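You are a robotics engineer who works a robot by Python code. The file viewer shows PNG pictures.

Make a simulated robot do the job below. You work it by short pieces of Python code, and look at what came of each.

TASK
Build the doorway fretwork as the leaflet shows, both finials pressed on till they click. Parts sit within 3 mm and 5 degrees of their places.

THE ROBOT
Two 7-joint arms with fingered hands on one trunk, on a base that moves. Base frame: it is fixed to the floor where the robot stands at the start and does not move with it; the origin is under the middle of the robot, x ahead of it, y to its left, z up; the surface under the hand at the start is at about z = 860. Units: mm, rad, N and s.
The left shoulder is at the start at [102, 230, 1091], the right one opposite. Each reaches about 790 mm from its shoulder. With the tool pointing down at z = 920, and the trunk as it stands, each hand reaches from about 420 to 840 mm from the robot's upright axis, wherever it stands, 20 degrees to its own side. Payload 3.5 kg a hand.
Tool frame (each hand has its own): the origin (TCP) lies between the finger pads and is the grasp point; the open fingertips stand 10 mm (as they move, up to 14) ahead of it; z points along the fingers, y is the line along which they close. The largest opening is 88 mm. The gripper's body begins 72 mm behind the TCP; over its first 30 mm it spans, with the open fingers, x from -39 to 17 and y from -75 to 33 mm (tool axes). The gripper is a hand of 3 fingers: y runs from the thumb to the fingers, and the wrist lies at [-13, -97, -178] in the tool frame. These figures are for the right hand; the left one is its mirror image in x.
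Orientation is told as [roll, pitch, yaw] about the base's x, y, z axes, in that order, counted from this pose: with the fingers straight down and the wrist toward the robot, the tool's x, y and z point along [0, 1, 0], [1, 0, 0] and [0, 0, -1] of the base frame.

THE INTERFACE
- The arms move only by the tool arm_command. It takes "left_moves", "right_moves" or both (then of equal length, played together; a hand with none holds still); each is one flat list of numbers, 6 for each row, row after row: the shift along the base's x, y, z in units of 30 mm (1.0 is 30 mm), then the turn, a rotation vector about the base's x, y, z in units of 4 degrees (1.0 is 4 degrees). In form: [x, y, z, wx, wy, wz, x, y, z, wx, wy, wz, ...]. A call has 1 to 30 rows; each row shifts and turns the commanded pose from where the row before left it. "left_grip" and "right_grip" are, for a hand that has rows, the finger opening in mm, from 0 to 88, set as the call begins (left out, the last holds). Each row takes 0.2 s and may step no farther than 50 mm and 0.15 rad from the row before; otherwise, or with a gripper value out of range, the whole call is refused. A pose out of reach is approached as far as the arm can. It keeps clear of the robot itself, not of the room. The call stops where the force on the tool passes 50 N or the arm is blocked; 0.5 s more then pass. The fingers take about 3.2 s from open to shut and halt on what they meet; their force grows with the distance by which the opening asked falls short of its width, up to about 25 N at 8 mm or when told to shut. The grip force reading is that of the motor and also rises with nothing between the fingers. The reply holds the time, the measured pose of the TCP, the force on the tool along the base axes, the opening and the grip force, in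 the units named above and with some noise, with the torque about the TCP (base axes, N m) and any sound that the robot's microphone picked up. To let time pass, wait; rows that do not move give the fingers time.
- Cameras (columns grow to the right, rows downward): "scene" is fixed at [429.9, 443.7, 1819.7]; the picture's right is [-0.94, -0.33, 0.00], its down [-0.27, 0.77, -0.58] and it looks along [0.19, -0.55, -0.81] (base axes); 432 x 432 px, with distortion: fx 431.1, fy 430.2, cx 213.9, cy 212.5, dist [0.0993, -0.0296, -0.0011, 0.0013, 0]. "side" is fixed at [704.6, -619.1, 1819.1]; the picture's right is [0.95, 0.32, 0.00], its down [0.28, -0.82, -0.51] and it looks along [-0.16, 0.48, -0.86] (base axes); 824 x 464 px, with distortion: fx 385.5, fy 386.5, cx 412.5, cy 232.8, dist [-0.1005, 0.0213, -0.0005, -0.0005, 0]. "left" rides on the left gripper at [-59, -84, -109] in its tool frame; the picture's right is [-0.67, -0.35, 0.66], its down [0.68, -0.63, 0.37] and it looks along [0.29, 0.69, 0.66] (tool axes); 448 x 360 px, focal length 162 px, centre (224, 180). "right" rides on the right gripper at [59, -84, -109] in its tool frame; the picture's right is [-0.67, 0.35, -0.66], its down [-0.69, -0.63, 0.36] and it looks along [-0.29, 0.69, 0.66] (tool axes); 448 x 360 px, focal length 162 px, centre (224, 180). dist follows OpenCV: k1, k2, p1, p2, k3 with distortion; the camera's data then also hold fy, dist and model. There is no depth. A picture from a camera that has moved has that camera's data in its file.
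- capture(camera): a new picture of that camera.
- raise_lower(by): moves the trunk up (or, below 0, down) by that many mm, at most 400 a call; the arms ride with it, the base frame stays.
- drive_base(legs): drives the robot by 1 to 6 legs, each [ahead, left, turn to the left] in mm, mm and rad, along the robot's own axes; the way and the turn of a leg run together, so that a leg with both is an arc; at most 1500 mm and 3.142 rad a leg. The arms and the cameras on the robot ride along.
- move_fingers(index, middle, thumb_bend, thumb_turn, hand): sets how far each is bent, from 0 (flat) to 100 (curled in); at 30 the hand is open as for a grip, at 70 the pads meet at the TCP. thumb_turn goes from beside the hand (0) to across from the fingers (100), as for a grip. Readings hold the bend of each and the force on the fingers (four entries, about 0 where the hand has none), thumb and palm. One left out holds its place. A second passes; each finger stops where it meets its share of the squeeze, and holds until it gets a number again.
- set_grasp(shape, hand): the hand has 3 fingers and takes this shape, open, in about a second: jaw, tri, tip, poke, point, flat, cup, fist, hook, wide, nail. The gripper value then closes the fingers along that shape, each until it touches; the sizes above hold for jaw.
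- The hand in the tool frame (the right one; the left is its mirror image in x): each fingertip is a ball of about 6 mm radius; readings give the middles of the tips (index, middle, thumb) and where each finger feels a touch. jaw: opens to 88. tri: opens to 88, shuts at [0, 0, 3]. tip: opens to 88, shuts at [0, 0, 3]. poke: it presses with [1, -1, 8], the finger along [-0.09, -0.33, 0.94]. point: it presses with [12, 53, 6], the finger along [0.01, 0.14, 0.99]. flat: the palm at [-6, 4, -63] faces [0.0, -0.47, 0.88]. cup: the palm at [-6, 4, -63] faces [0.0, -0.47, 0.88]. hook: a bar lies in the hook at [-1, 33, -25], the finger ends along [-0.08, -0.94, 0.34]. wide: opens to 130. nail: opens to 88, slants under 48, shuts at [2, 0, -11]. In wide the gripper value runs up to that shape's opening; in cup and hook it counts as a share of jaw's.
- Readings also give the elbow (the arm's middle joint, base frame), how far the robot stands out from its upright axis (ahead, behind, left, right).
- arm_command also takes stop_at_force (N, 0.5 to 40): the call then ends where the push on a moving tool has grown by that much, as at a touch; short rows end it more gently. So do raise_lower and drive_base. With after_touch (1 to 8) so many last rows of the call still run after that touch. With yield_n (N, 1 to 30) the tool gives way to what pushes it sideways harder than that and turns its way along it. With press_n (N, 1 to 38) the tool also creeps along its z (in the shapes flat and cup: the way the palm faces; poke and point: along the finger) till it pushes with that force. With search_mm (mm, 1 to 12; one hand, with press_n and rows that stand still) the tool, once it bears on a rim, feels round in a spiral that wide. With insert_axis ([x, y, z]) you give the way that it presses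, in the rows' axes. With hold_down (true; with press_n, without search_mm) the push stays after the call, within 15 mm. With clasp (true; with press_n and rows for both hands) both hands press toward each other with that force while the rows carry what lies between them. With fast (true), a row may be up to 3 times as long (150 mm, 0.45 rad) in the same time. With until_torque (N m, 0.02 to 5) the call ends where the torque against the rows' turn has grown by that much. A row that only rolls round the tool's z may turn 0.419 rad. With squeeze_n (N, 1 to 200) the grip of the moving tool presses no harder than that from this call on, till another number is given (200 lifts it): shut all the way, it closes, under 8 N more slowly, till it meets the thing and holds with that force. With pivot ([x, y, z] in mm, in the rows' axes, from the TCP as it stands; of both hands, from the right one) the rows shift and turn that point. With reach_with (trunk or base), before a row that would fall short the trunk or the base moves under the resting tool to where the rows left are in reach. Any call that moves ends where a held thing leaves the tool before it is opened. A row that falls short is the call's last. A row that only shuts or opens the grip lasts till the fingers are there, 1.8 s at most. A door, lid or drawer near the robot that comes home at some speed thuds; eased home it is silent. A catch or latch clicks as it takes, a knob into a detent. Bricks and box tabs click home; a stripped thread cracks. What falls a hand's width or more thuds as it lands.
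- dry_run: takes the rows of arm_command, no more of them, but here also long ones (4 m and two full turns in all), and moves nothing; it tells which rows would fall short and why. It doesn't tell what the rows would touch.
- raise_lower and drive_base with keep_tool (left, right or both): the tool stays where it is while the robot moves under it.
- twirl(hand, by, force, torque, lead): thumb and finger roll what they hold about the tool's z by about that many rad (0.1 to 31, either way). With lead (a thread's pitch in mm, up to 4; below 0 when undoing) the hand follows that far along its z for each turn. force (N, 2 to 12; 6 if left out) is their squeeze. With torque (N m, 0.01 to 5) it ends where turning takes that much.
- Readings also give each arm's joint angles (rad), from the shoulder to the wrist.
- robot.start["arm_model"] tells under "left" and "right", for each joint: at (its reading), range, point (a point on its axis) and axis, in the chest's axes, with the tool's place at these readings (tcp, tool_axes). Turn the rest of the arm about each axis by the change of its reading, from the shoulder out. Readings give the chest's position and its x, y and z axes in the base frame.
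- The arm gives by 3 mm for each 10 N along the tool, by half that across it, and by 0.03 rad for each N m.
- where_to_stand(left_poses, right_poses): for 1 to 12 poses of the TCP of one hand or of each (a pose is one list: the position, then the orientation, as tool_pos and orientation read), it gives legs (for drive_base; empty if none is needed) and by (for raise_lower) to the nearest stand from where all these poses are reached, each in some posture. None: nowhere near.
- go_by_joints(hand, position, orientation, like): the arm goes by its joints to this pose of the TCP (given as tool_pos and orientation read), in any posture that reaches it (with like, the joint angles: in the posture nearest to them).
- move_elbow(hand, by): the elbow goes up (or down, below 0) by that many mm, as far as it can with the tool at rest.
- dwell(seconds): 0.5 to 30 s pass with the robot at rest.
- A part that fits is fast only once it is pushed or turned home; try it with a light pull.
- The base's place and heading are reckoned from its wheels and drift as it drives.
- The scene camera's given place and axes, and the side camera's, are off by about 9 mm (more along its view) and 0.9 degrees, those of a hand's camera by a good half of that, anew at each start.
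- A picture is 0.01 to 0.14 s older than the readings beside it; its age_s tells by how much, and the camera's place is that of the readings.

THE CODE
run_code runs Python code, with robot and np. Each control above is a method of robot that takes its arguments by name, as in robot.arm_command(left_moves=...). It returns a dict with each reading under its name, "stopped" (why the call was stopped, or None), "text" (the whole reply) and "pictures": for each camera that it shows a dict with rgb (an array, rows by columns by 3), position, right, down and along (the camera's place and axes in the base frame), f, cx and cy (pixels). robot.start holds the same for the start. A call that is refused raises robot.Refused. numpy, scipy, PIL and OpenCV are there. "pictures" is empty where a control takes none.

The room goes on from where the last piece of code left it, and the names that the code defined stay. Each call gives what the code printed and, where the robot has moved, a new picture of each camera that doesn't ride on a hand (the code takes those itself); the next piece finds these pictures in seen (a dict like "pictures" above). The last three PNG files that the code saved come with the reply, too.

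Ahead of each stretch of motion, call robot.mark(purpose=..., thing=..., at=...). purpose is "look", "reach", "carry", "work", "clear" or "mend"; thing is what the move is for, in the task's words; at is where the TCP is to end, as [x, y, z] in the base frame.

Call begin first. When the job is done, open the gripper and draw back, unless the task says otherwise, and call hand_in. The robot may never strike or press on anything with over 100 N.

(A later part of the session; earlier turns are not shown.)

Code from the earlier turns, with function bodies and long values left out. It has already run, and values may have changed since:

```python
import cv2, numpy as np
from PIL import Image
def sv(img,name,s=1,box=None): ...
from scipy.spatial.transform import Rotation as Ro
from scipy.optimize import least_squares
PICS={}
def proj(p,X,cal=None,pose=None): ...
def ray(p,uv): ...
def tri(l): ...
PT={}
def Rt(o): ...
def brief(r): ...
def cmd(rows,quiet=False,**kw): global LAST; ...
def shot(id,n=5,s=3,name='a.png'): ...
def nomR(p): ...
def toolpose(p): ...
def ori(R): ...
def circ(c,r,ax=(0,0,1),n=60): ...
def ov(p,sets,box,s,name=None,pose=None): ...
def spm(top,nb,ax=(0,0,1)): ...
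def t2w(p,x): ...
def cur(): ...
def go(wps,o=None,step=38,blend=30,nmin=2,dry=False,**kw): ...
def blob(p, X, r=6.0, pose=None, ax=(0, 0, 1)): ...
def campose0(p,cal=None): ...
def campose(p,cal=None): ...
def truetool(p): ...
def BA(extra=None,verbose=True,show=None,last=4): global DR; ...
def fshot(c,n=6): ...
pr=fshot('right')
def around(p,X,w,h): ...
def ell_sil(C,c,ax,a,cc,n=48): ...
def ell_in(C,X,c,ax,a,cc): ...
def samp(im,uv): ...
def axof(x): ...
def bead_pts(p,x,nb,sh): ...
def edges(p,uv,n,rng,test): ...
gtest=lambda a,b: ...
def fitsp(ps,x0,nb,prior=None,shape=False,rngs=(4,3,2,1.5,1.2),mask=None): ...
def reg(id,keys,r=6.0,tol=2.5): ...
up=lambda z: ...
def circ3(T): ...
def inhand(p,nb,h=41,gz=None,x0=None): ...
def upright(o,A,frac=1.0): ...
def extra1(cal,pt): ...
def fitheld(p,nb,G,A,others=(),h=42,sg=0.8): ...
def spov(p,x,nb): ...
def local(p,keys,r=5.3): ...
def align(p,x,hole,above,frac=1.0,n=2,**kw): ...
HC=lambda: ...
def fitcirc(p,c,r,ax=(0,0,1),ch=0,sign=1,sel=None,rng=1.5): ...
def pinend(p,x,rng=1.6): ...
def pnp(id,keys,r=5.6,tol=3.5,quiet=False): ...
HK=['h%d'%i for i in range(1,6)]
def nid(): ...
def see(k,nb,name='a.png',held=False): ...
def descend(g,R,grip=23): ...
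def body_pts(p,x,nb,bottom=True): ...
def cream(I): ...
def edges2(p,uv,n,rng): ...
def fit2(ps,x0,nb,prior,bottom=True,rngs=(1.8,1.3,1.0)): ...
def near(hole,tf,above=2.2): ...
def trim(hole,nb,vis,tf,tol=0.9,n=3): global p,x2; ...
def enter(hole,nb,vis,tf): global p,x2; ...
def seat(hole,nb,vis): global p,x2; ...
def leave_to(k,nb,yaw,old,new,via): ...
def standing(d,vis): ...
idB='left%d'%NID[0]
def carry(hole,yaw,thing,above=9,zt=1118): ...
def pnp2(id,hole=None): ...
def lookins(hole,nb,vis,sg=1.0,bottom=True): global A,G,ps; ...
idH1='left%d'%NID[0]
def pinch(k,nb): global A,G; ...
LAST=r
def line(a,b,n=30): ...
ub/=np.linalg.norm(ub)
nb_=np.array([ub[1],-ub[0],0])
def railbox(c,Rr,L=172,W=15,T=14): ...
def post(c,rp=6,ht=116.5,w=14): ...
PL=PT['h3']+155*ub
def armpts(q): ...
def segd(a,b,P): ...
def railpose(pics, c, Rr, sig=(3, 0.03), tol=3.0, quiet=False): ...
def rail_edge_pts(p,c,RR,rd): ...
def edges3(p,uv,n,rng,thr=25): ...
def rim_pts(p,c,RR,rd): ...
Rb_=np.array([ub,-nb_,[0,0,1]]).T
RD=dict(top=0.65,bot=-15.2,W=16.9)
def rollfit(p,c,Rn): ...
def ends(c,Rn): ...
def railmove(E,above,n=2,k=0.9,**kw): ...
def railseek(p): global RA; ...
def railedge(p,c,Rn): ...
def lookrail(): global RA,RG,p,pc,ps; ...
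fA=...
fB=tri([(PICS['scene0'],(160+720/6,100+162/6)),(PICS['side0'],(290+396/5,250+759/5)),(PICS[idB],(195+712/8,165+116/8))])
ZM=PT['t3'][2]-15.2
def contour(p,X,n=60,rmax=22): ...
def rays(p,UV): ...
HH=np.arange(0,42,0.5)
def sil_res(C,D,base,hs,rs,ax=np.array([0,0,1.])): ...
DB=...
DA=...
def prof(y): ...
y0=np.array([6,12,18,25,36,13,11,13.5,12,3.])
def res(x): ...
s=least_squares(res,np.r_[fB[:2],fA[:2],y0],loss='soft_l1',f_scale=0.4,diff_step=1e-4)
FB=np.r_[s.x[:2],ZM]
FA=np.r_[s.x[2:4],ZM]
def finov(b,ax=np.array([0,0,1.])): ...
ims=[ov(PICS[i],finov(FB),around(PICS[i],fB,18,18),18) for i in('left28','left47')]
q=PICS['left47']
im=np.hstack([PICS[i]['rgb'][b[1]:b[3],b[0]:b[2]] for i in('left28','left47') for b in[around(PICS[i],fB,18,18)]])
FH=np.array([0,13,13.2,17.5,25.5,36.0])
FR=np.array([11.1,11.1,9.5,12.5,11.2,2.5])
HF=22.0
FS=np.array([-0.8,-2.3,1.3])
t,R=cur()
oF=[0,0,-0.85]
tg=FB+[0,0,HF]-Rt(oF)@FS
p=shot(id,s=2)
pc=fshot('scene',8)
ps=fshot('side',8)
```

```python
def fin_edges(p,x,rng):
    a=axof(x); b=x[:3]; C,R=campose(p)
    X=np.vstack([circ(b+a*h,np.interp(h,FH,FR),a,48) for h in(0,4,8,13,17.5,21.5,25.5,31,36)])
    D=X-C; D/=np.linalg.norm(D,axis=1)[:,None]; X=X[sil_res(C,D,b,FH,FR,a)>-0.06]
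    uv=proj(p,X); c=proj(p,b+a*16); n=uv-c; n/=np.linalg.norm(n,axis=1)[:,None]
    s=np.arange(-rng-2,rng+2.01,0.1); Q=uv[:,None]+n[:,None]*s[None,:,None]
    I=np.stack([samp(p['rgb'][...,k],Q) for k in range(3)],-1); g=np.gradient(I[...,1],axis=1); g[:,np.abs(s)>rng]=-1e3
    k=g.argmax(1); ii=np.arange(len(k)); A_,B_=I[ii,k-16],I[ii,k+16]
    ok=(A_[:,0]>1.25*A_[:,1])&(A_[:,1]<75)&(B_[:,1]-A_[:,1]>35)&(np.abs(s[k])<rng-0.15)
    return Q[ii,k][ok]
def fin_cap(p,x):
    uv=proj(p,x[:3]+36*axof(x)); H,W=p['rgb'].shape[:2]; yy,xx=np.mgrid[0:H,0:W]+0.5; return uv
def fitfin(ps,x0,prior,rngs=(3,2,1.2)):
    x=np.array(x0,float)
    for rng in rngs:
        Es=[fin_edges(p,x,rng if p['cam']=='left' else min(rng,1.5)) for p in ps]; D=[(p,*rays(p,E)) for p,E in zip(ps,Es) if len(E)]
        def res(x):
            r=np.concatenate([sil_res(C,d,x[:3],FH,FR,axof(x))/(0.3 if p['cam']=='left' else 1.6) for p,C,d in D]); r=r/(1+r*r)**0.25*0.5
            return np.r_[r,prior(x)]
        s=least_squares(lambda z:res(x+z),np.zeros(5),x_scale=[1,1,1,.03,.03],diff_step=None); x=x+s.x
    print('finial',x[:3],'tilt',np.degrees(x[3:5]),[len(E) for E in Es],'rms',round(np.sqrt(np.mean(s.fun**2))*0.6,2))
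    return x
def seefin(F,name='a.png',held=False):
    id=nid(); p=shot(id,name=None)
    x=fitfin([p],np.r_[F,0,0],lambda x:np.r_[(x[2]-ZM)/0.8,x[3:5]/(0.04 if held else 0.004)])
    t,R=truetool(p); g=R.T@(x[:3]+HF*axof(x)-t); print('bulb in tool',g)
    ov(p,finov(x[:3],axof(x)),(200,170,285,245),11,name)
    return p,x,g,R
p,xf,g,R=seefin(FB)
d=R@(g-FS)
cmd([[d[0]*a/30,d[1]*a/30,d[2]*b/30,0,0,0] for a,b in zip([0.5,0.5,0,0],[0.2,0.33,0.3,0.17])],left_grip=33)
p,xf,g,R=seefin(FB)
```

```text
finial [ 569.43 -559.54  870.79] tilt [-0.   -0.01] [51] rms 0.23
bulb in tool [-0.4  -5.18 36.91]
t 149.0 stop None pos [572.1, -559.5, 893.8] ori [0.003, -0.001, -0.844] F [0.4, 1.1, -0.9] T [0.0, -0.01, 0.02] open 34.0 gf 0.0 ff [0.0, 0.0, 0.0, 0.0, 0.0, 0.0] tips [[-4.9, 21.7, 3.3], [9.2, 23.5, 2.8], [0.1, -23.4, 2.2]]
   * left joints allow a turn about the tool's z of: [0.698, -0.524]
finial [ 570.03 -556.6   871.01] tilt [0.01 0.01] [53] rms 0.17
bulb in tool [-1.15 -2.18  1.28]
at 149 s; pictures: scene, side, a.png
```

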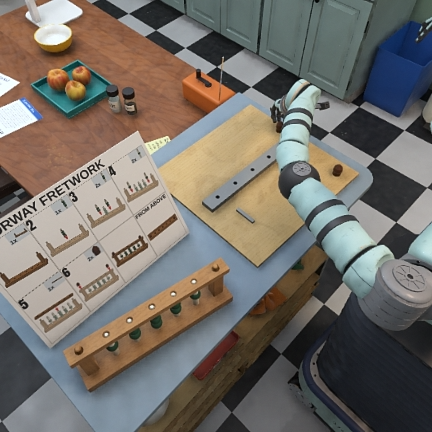

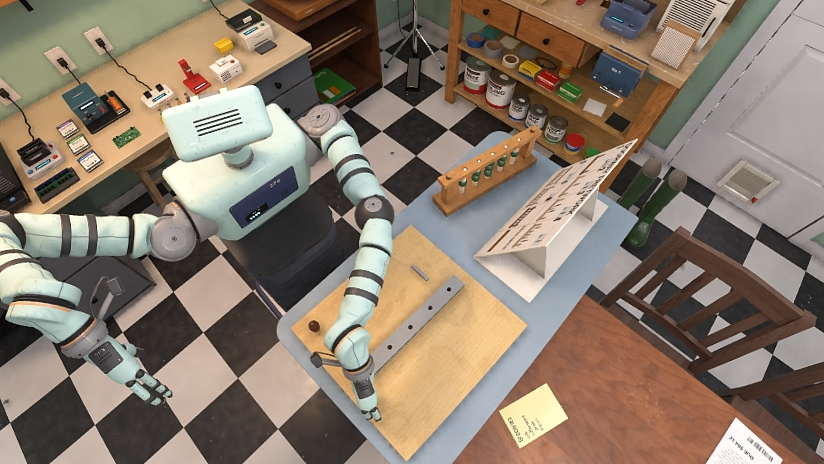

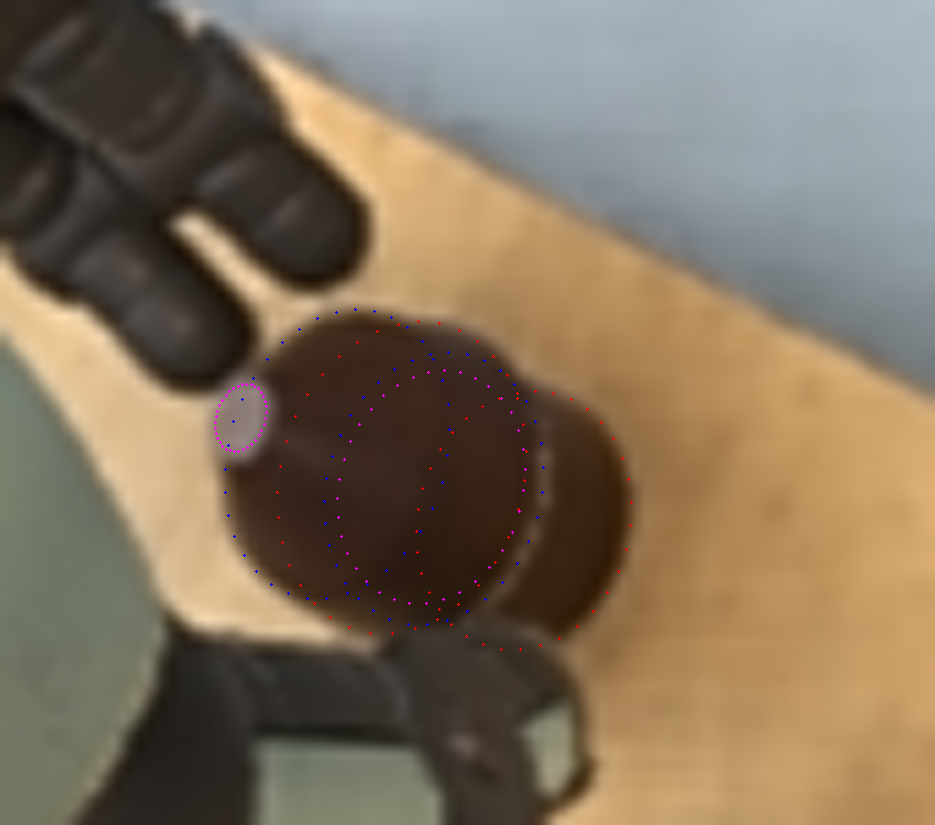

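```python
cmd([[0]*6]*3,left_grip=14,squeeze_n=4)
p,xf,g,R=seefin(xf[:3],held=True)
```

```text
t 150.3 stop None pos [572.1, -559.5, 893.9] ori [0.003, 0.0, -0.844] F [0.9, 0.4, -0.1] T [0.04, -0.04, 0.02] open 21.0 gf 4.2 ff [1.7, 1.3, 0.1, 0.1, 3.2, 0.0] tips [[-4.6, 15.4, 4.2], [9.7, 13.8, 3.2], [-0.3, -17.0, 1.4]]
   * left_mean force: [-0.06, -0.02, 0.27]
   * left_touch: [[-2.7, 12.2, 3.7], [7.2, 9.8, 3.3], [0.4, -12.0, 3.9]]
   * right_mean force: [0.2, -0.08, -0.03]
   * left joints allow a turn about the tool's z of: [0.698, -0.524]
finial [ 569.37 -556.3   870.78] tilt [ 0.82 -0.53] [39] rms 0.18
bulb in tool [-1.33 -2.44  1.58]
at 150 s; pictures: scene, side, a.png
```

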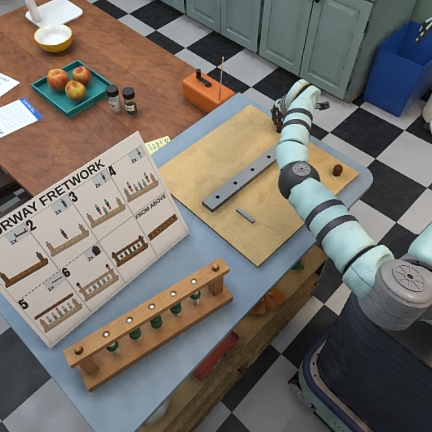

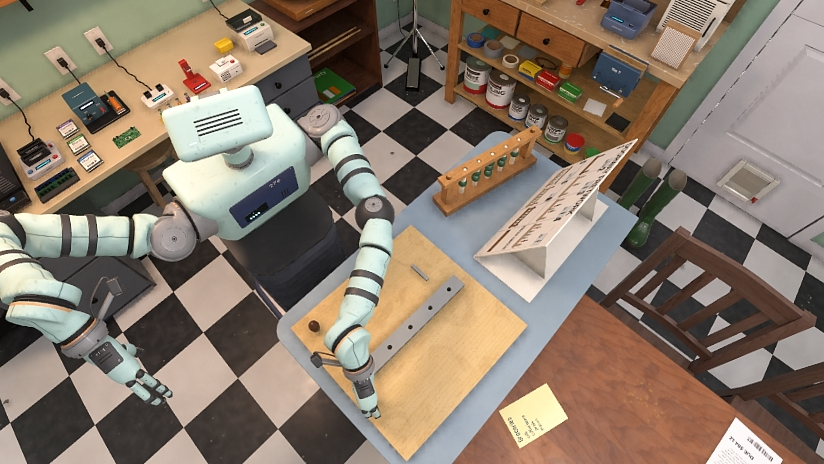

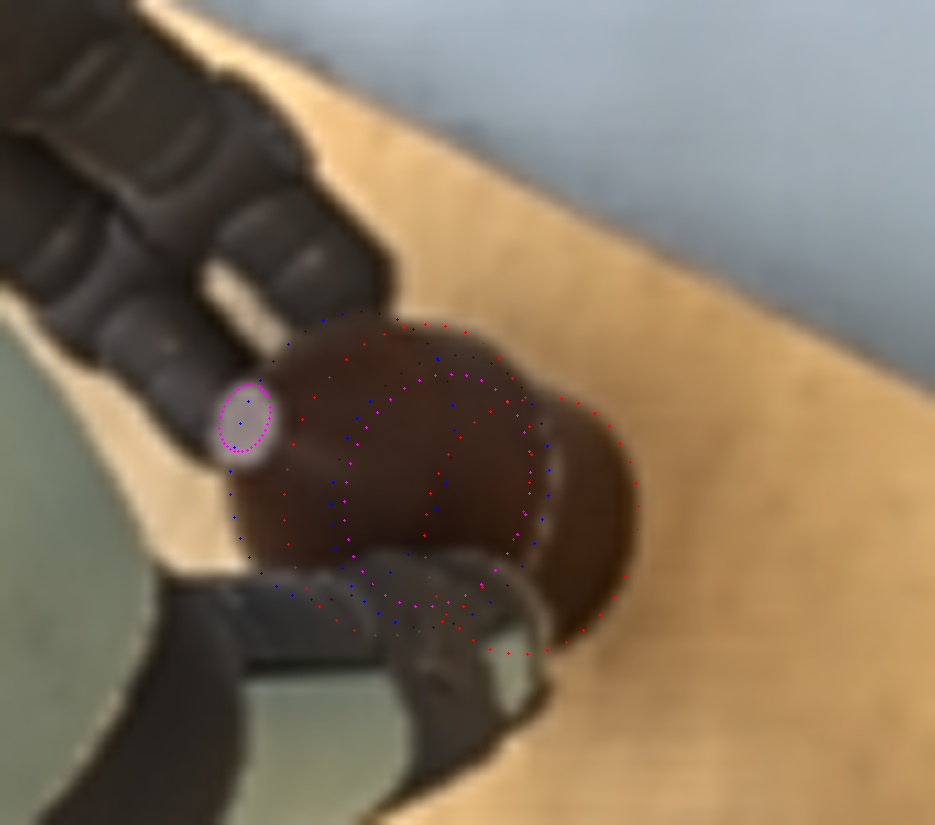

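```python
FG=g.copy(); FAx=R.T@np.array([0,0,1.])
RC=PT['h3']+[0,0,105.7]
def wblob(p,X):
    g=p['rgb'][...,2]; uv=proj(p,X); e=proj(p,circ(X,5))-uv; Ci=np.linalg.inv(2*np.cov(e.T,bias=True)); H,W=g.shape; yy,xx=np.mgrid[0:H,0:W]+0.5
    for it in range(3):
        d=np.stack([xx-uv[0],yy-uv[1]],-1); m=np.sqrt(np.einsum('...i,ij,...j',d,Ci,d))<1.5
        if m.sum()<3 or g[m].max()<175: return None
        w=np.clip(g-(g[m].max()-65),0,35)*m; uv=np.array([(w*xx).sum(),(w*yy).sum()])/w.sum()
    return uv
def seated_pts(p,pose):
    xs_=np.arange(-172,173,8.); X=[];T=[]
    for yy,zz in[(-RD['W'],RD['top']),(RD['W'],RD['top']),(RD['W'],RD['bot'])]:
        X.append(RC+np.c_[xs_,np.full(len(xs_),yy),np.full(len(xs_),zz)]@Rb_.T); T.append(np.tile(ub,(len(xs_),1)))
    for s in(-1,1):
        ys=np.arange(-14,14.1,2.8); X.append(RC+np.c_[np.full(len(ys),s*180),ys,np.full(len(ys),RD['top'])]@Rb_.T); T.append(np.tile(nb_,(len(ys),1)))
    X=np.vstack(X);T=np.vstack(T); uv=proj(p,X,pose=pose); tg=proj(p,X+T,pose=pose)-uv; n=np.c_[tg[:,1],-tg[:,0]]; n/=np.linalg.norm(n,axis=1)[:,None]
    return uv,n,((X-pose[0])@pose[1][:,2]>30)
def pnp3(id):
    p=PICS[id]; p.pop('pose',None); C0,Rc=campose0(p); z=np.zeros(6); f=lambda z:(C0+z[:3],Ro.from_rotvec(z[3:]).as_matrix()@Rc); M=[]
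    for k in HK:
        X=PT[k]+[0,0,103.6]; uv=proj(p,X)
        if not(10<uv[0]<425 and 10<uv[1]<350) or (X-C0)@Rc[:,2]<30: continue
        b=wblob(p,X)
        if b is None or np.linalg.norm(b-uv)>4.5: continue
        u=proj(p,circ(X+[0,0,2.5],10.5,n=24))+b-uv; ring=samp(p['rgb'][...,0],u)-samp(p['rgb'][...,2],u)
        if ring.min()>35: M.append((k,X,b))
    for rng in(2.5,1.5,1.0):
        uv,n,v=seated_pts(p,f(z)); E_,ok=edges3(p,np.clip(uv,-50,500),n,rng); ok&=v
        def res(z):
            r=((seated_pts(p,f(z))[0]-E_)*n).sum(1)[ok]/0.35; r=r/(1+r*r)**0.25*0.45
            return np.r_[r,np.concatenate([(proj(p,X,pose=f(z))-b)/0.35 for k,X,b in M]) if M else [],z/np.r_[[0.9]*3,[0.0025]*3]]
        s=least_squares(res,z,x_scale='jac'); z=s.x
    p['pose']=f(z); print('pnp3',[(k,np.round(proj(p,X)-b,1).tolist()) for k,X,b in M],ok.sum(),z*[1,1,1,1e3,1e3,1e3])
def lookfin(P_,sg=0.7):
    global FG,FAx,ps,pc
    id=nid(); p=shot(id,name=None); pnp3(id); t,R=truetool(p); gw=t+R@FG; a=R@FAx
    ps=fshot('side',8); ps['cx']+=0.04; pc=fshot('scene',8)
    x=fitfin([p],np.r_[gw-HF*a,a[:2]/a[2]],lambda x:np.r_[R.T@(x[:3]+HF*axof(x)-gw)/[0.7,0.7,sg],(x[3:5]-a[:2]/a[2])/0.04])
    G0=FG; FG=R.T@(x[:3]+HF*axof(x)-t); FAx=R.T@axof(x)
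    e=P_+[0,0,117.7]-x[:3]; print('FG',G0,'->',FG,'| pin top - finial base',e,'| base over rail',round(x[2]-RC[2]-RD['top'],2))
    ov(p,finov(x[:3],axof(x))[::5]+[circ(P_+[0,0,116.5],6,n=30),circ(P_+[0,0,106.4],8,n=30)],(200,170,300,255),11,'a.png')
    Image.fromarray(np.hstack([ov(q,finov(x[:3],axof(x))[:1],around(q,x[:3],20,20),14) for q in(ps,pc)])).save('b.png')
    sv(p['rgb'],'c.png',2)
    return p,x,e
t,R=cur(); oL=[0,0,-0.35]; tg=PL+[0,0,117.7+9+HF]-Rt(oL)@FG
robot.mark(purpose="carry",thing="finial",at=[float(tg[0]),float(tg[1]),float(tg[2]-20)])
go([t+[0,0,110],[620,-150,1075],tg+[0,0,38],tg],oL,step=44,blend=45)
print(LAST['left_joint angles'],LAST['left_elbow'])
p,xf,e=lookfin(PL)
```

```text
t 157.4 stop None pos [766.3, 265.9, 1035.7] ori [-0.005, -0.002, -0.353] F [-0.7, -0.5, -0.1] T [0.01, 0.0, 0.01] open 18.6 gf 3.4 ff [1.9, 1.0, 0.0, 0.0, 2.9, 0.0] tips [[-4.6, 15.4, 4.2], [9.7, 13.8, 3.2], [-0.3, -17.0, 1.4]]
   * left_touch: [[-4.3, 12.4, 4.4], [6.6, 10.0, 4.0], [-0.2, -13.0, 3.9]]
   * left joints allow a turn about the tool's z of: [0.349, -2.269]
   cam-derived [ 766.03  267.38 1037.12] [-0.0028, -0.0022, -0.3527] aim [ 764.82  273.15 1036.97]
[1.363, 1.93, -1.166, 0.967, 2.532, -1.344, -0.119] [396.2, 257.5, 1168.5]
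pnp3 [('h1', [0.5, 0.6]), ('h2', [0.2, 0.8])] 57 [-0.39  0.1  -1.23  0.42  0.72 -0.22]
finial [ 761.91  266.75 1011.97] tilt [1.2  0.56] [22] rms 0.23
FG [-1.33 -2.44  1.58] -> [-1.6  -2.83  1.86] | pin top - finial base [ 0.16  5.98 -7.58] | base over rail 18.93
at 157 s; pictures: scene, side, a.png, b.png, c.png
```

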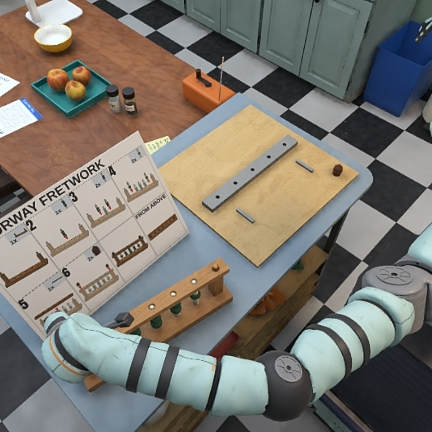

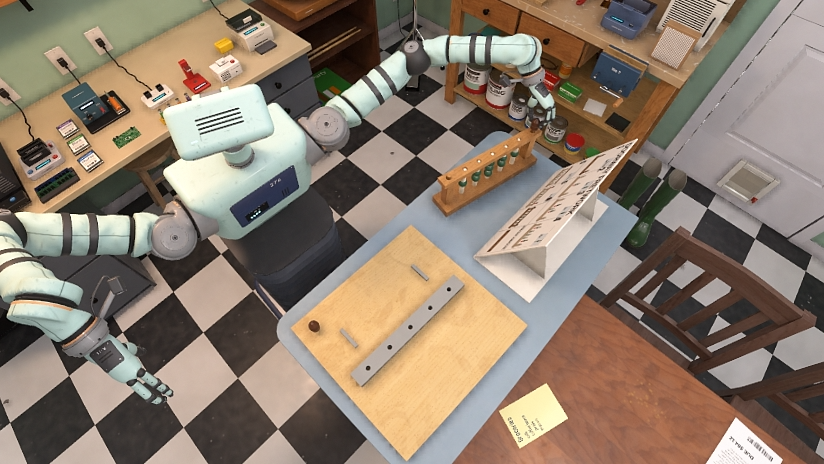

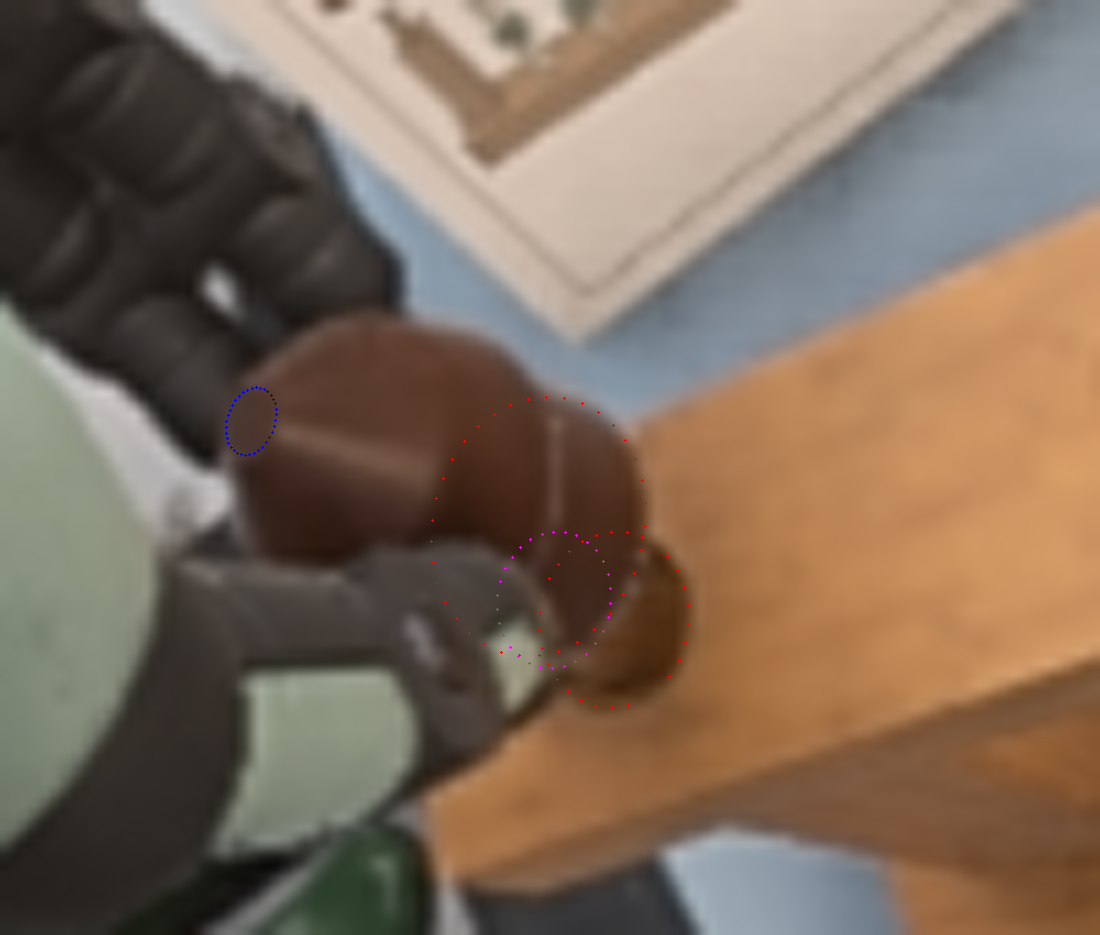

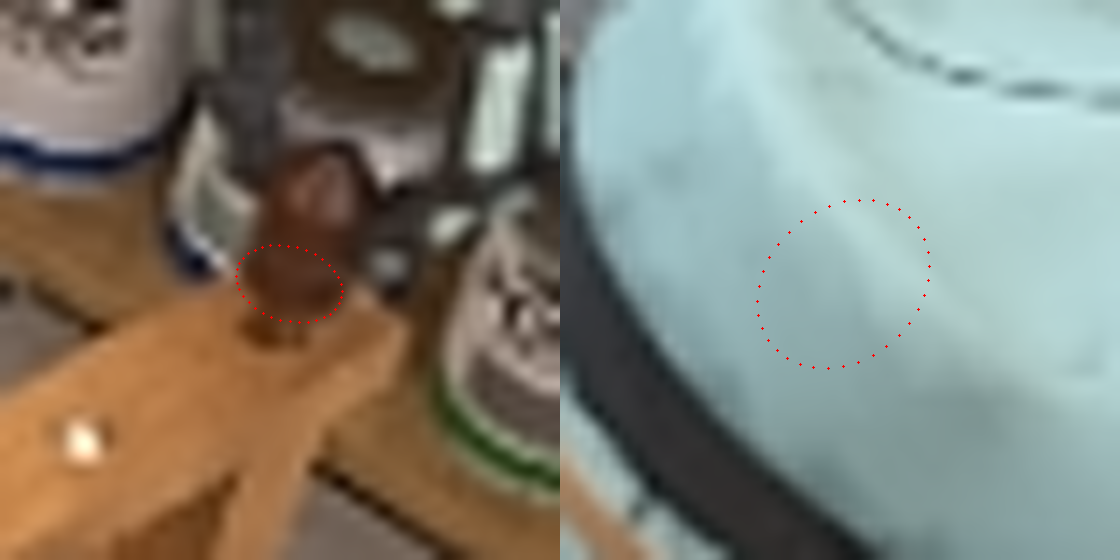

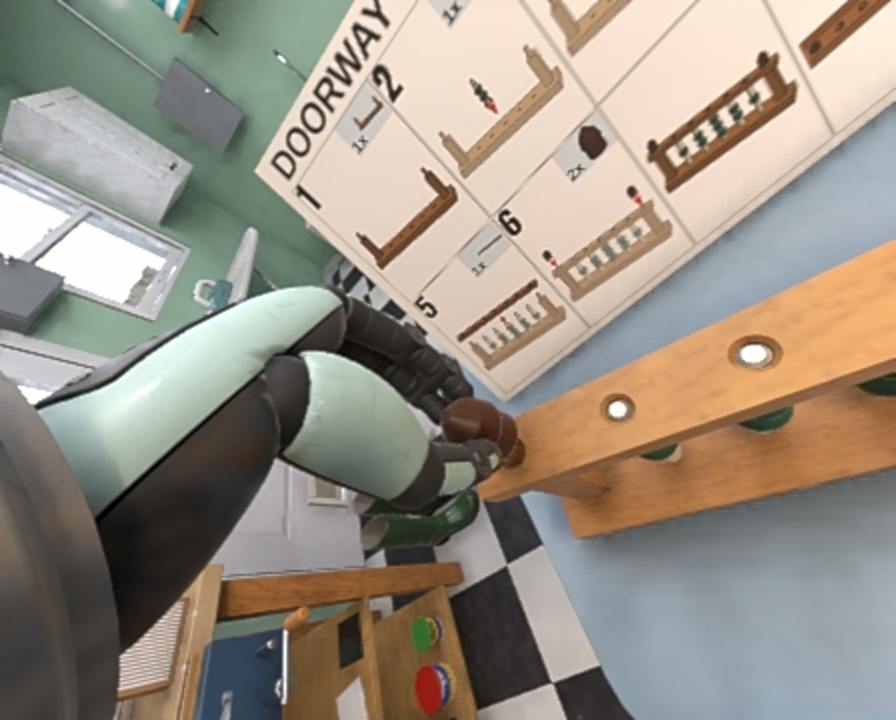

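```python
cmd([[e[0]*0.9/30,e[1]*0.9/30,-1.5/30,0,0,0],[0,0,(e[2]+4)/30,0,0,0]])
p,xf,e=lookfin(PL)
```

```text
t 158.0 stop None pos [764.8, 274.3, 1029.8] ori [-0.005, -0.002, -0.353] F [0.4, 0.3, 0.0] T [-0.01, -0.01, -0.02] open 18.6 gf 3.3 ff [1.8, 1.0, 0.1, 0.0, 2.9, 0.0] tips [[-4.6, 15.4, 4.2], [9.7, 13.8, 3.2], [-0.3, -17.0, 1.4]]
   * left_touch: [[-4.4, 12.4, 3.4], [7.4, 10.4, 4.1], [0.2, -11.6, 3.9]]
   * left joints allow a turn about the tool's z of: [0.349, -2.269]
pnp3 [('h1', [0.2, 0.7]), ('h2', [0.3, 0.8])] 51 [ 0.12  1.02 -0.7   1.41 -0.19 -0.46]
finial [ 761.24  274.41 1005.22] tilt [ 1.43 -0.08] [18] rms 0.22
FG [-1.6  -2.83  1.86] -> [-1.75 -2.89  1.98] | pin top - finial base [ 0.82 -1.68 -0.82] | base over rail 12.17
at 158 s; pictures: scene, side, a.png, b.png, c.png
```

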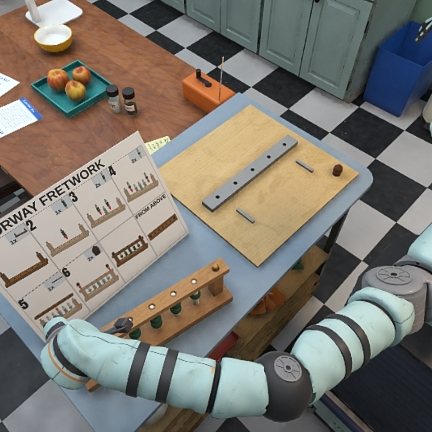

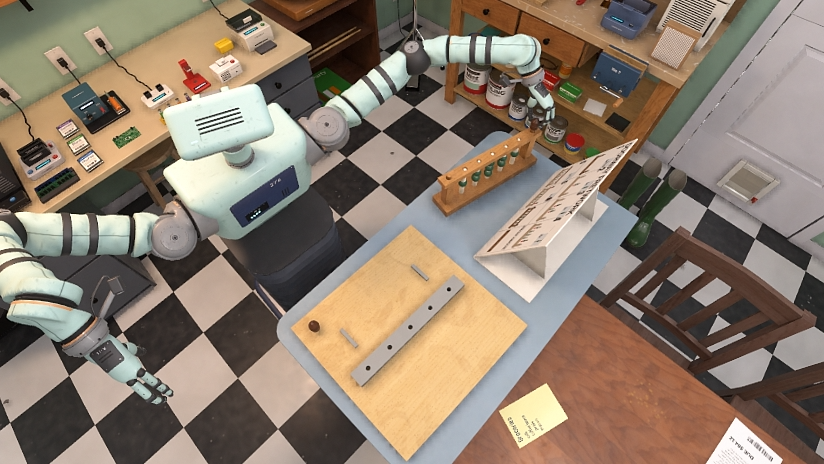

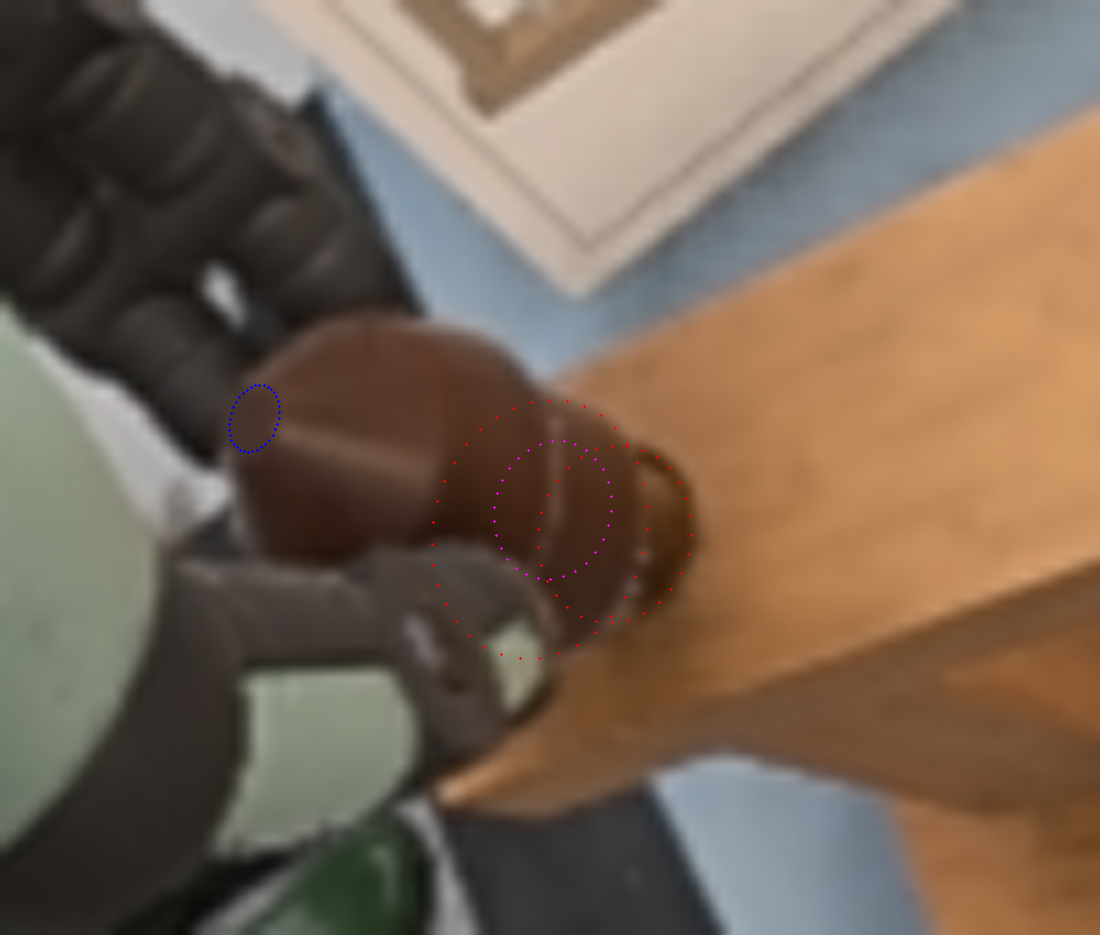

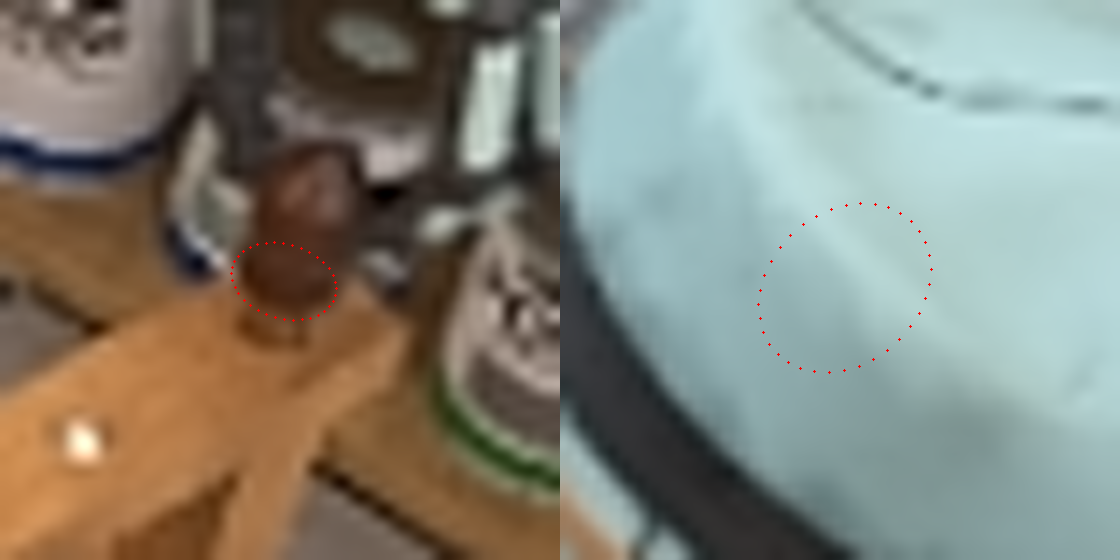

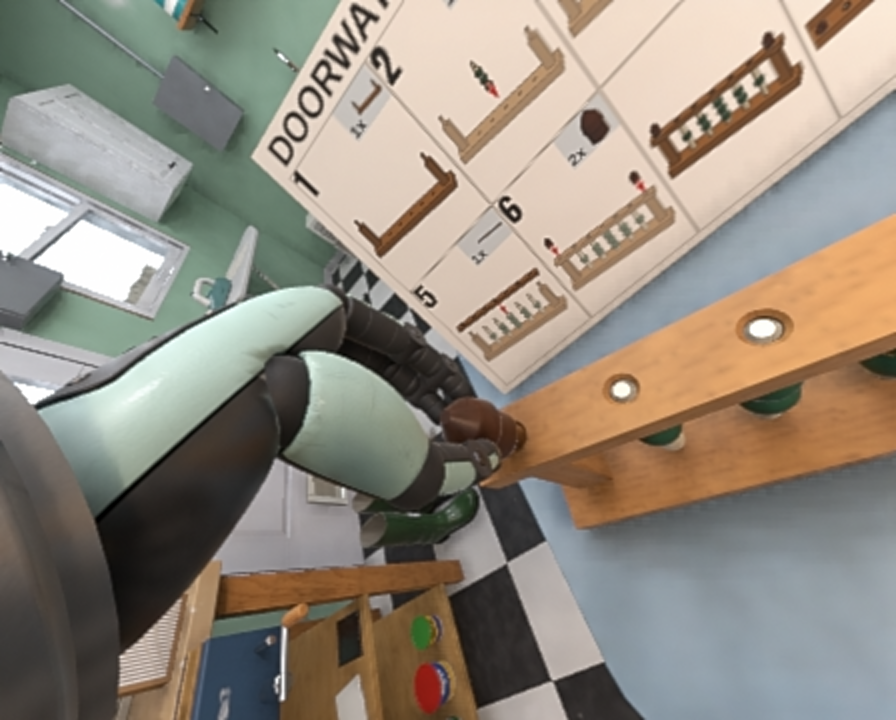

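```python
FG=np.array([-1.45,-2.6,1.7]); FG0=FG.copy(); FAx0=FAx.copy()
cmd([[0.4/30,-1.3/30,0.3/30,0,0,0]])
p,xf,e=lookfin(PL)
```

```text
t 158.6 stop None pos [767.1, 272.7, 1031.5] ori [-0.005, -0.002, -0.353] F [-0.4, -0.2, -0.3] T [0.02, 0.01, -0.02] open 18.6 gf 4.0 ff [1.7, 1.2, 0.0, 0.0, 2.9, 0.0] tips [[-4.6, 15.4, 4.2], [9.7, 13.8, 3.2], [-0.3, -17.0, 1.4]]
   * left_touch: [[-3.9, 12.0, 4.0], [7.1, 10.6, 3.9], [0.0, -11.8, 3.9]]
   * left joints allow a turn about the tool's z of: [0.349, -2.269]
pnp3 [('h1', [0.4, 0.5]), ('h2', [0.2, 0.9])] 53 [ 0.51 -0.19 -0.77  0.31 -0.75 -1.07]
finial [ 762.06  272.61 1007.72] tilt [1.74 0.2 ] [13] rms 0.23
FG [-1.45 -2.6   1.7 ] -> [-1.69 -2.66  1.8 ] | pin top - finial base [ 0.01  0.12 -3.32] | base over rail 14.67
at 159 s; pictures: scene, side, a.png, b.png, c.png
```

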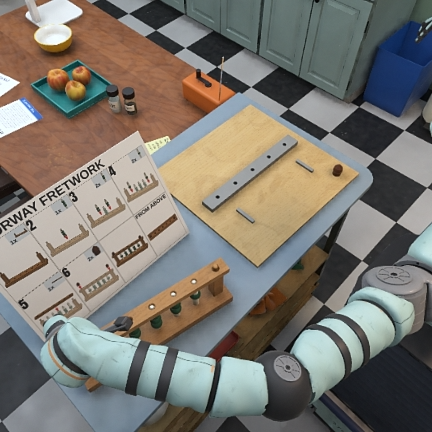

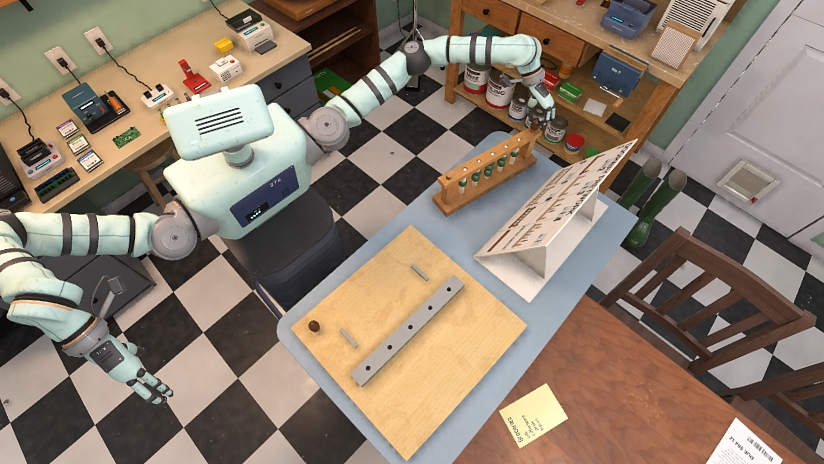

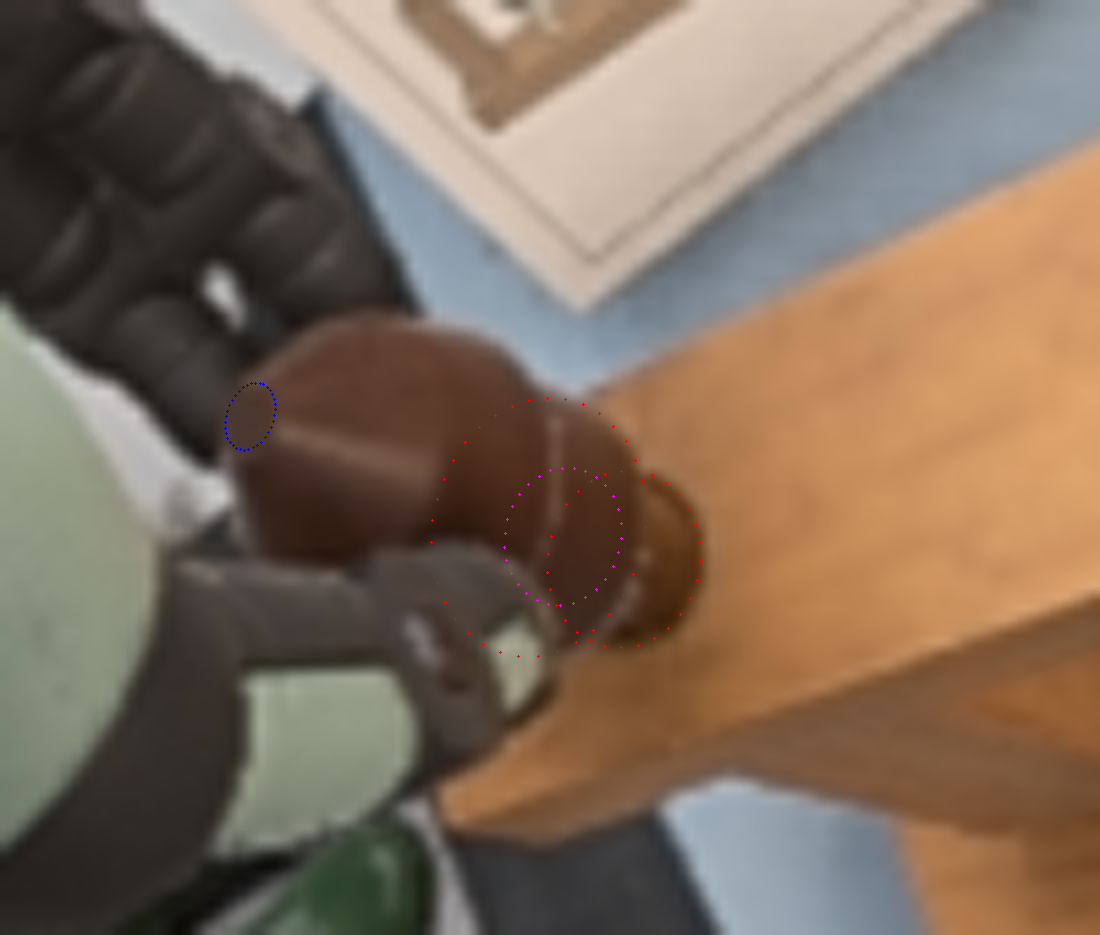

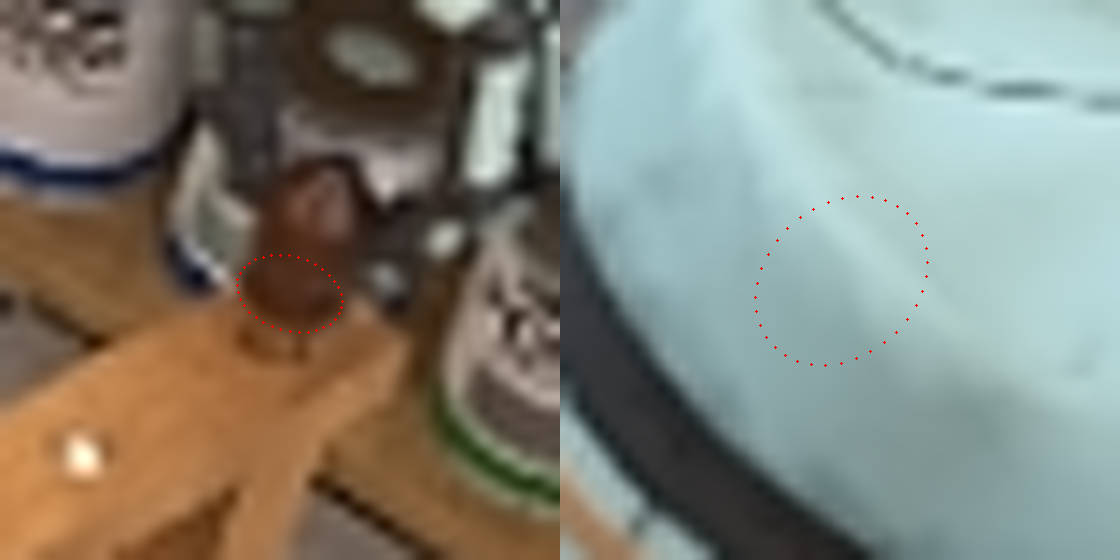

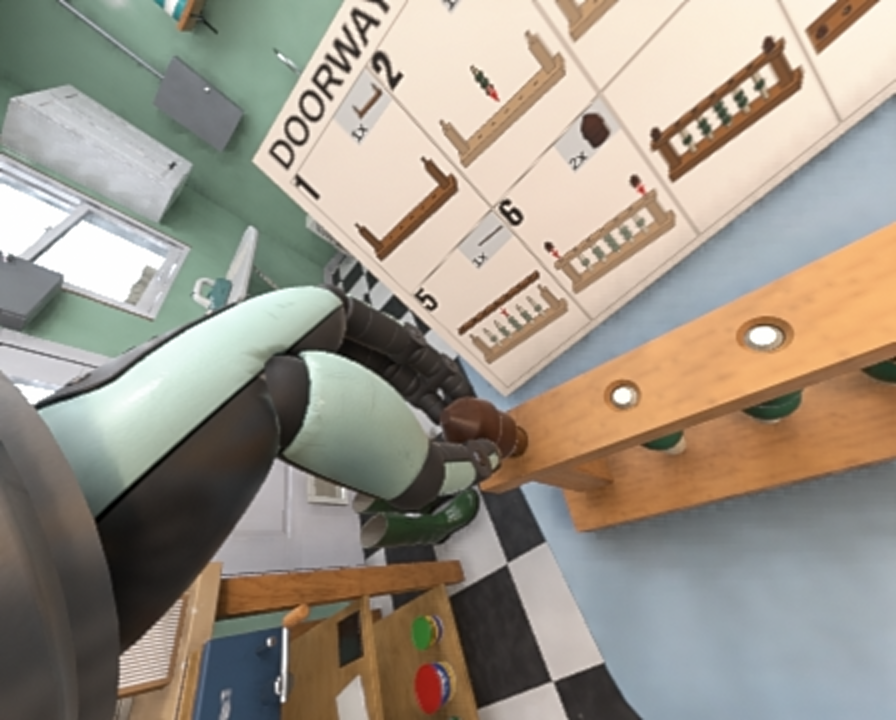

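```python
robot.mark(purpose="carry", thing="finial", at=[767.1,272.7,1016.7])
r=cmd([[0.2/30,-0.2/30,-1.5/30,0,0,0]]*2+[[0,0,-1.5/30,0,0,0]]*3,stop_at_force=2.5)
p,x,e=lookfin(PL)
```

```text
t 160.1 stop None pos [765.5, 271.9, 1024.6] ori [-0.005, -0.002, -0.353] F [0.0, 0.2, 0.8] T [0.01, 0.01, 0.02] open 18.6 gf 4.5 ff [1.8, 1.1, 0.1, 0.1, 3.0, 0.1] tips [[-4.6, 15.4, 4.2], [9.7, 13.8, 3.2], [-0.3, -17.0, 1.4]]
   * left_touch: [[-3.4, 12.1, 3.4], [6.4, 9.7, 4.6], [0.5, -12.5, 4.3]]
   * left joints allow a turn about the tool's z of: [0.349, -2.269]
pnp3 [('h1', [0.1, 0.7]), ('h2', [0.4, 0.7])] 44 [-0.25  0.99 -0.51  1.39  0.13 -0.72]
finial [762.1  271.91 999.81] tilt [ 2.02 -0.13] [22] rms 0.2
FG [-1.69 -2.66  1.8 ] -> [-1.87 -2.87  2.02] | pin top - finial base [-0.03  0.82  4.58] | base over rail 6.77
at 160 s; pictures: scene, side, a.png, b.png, c.png
```

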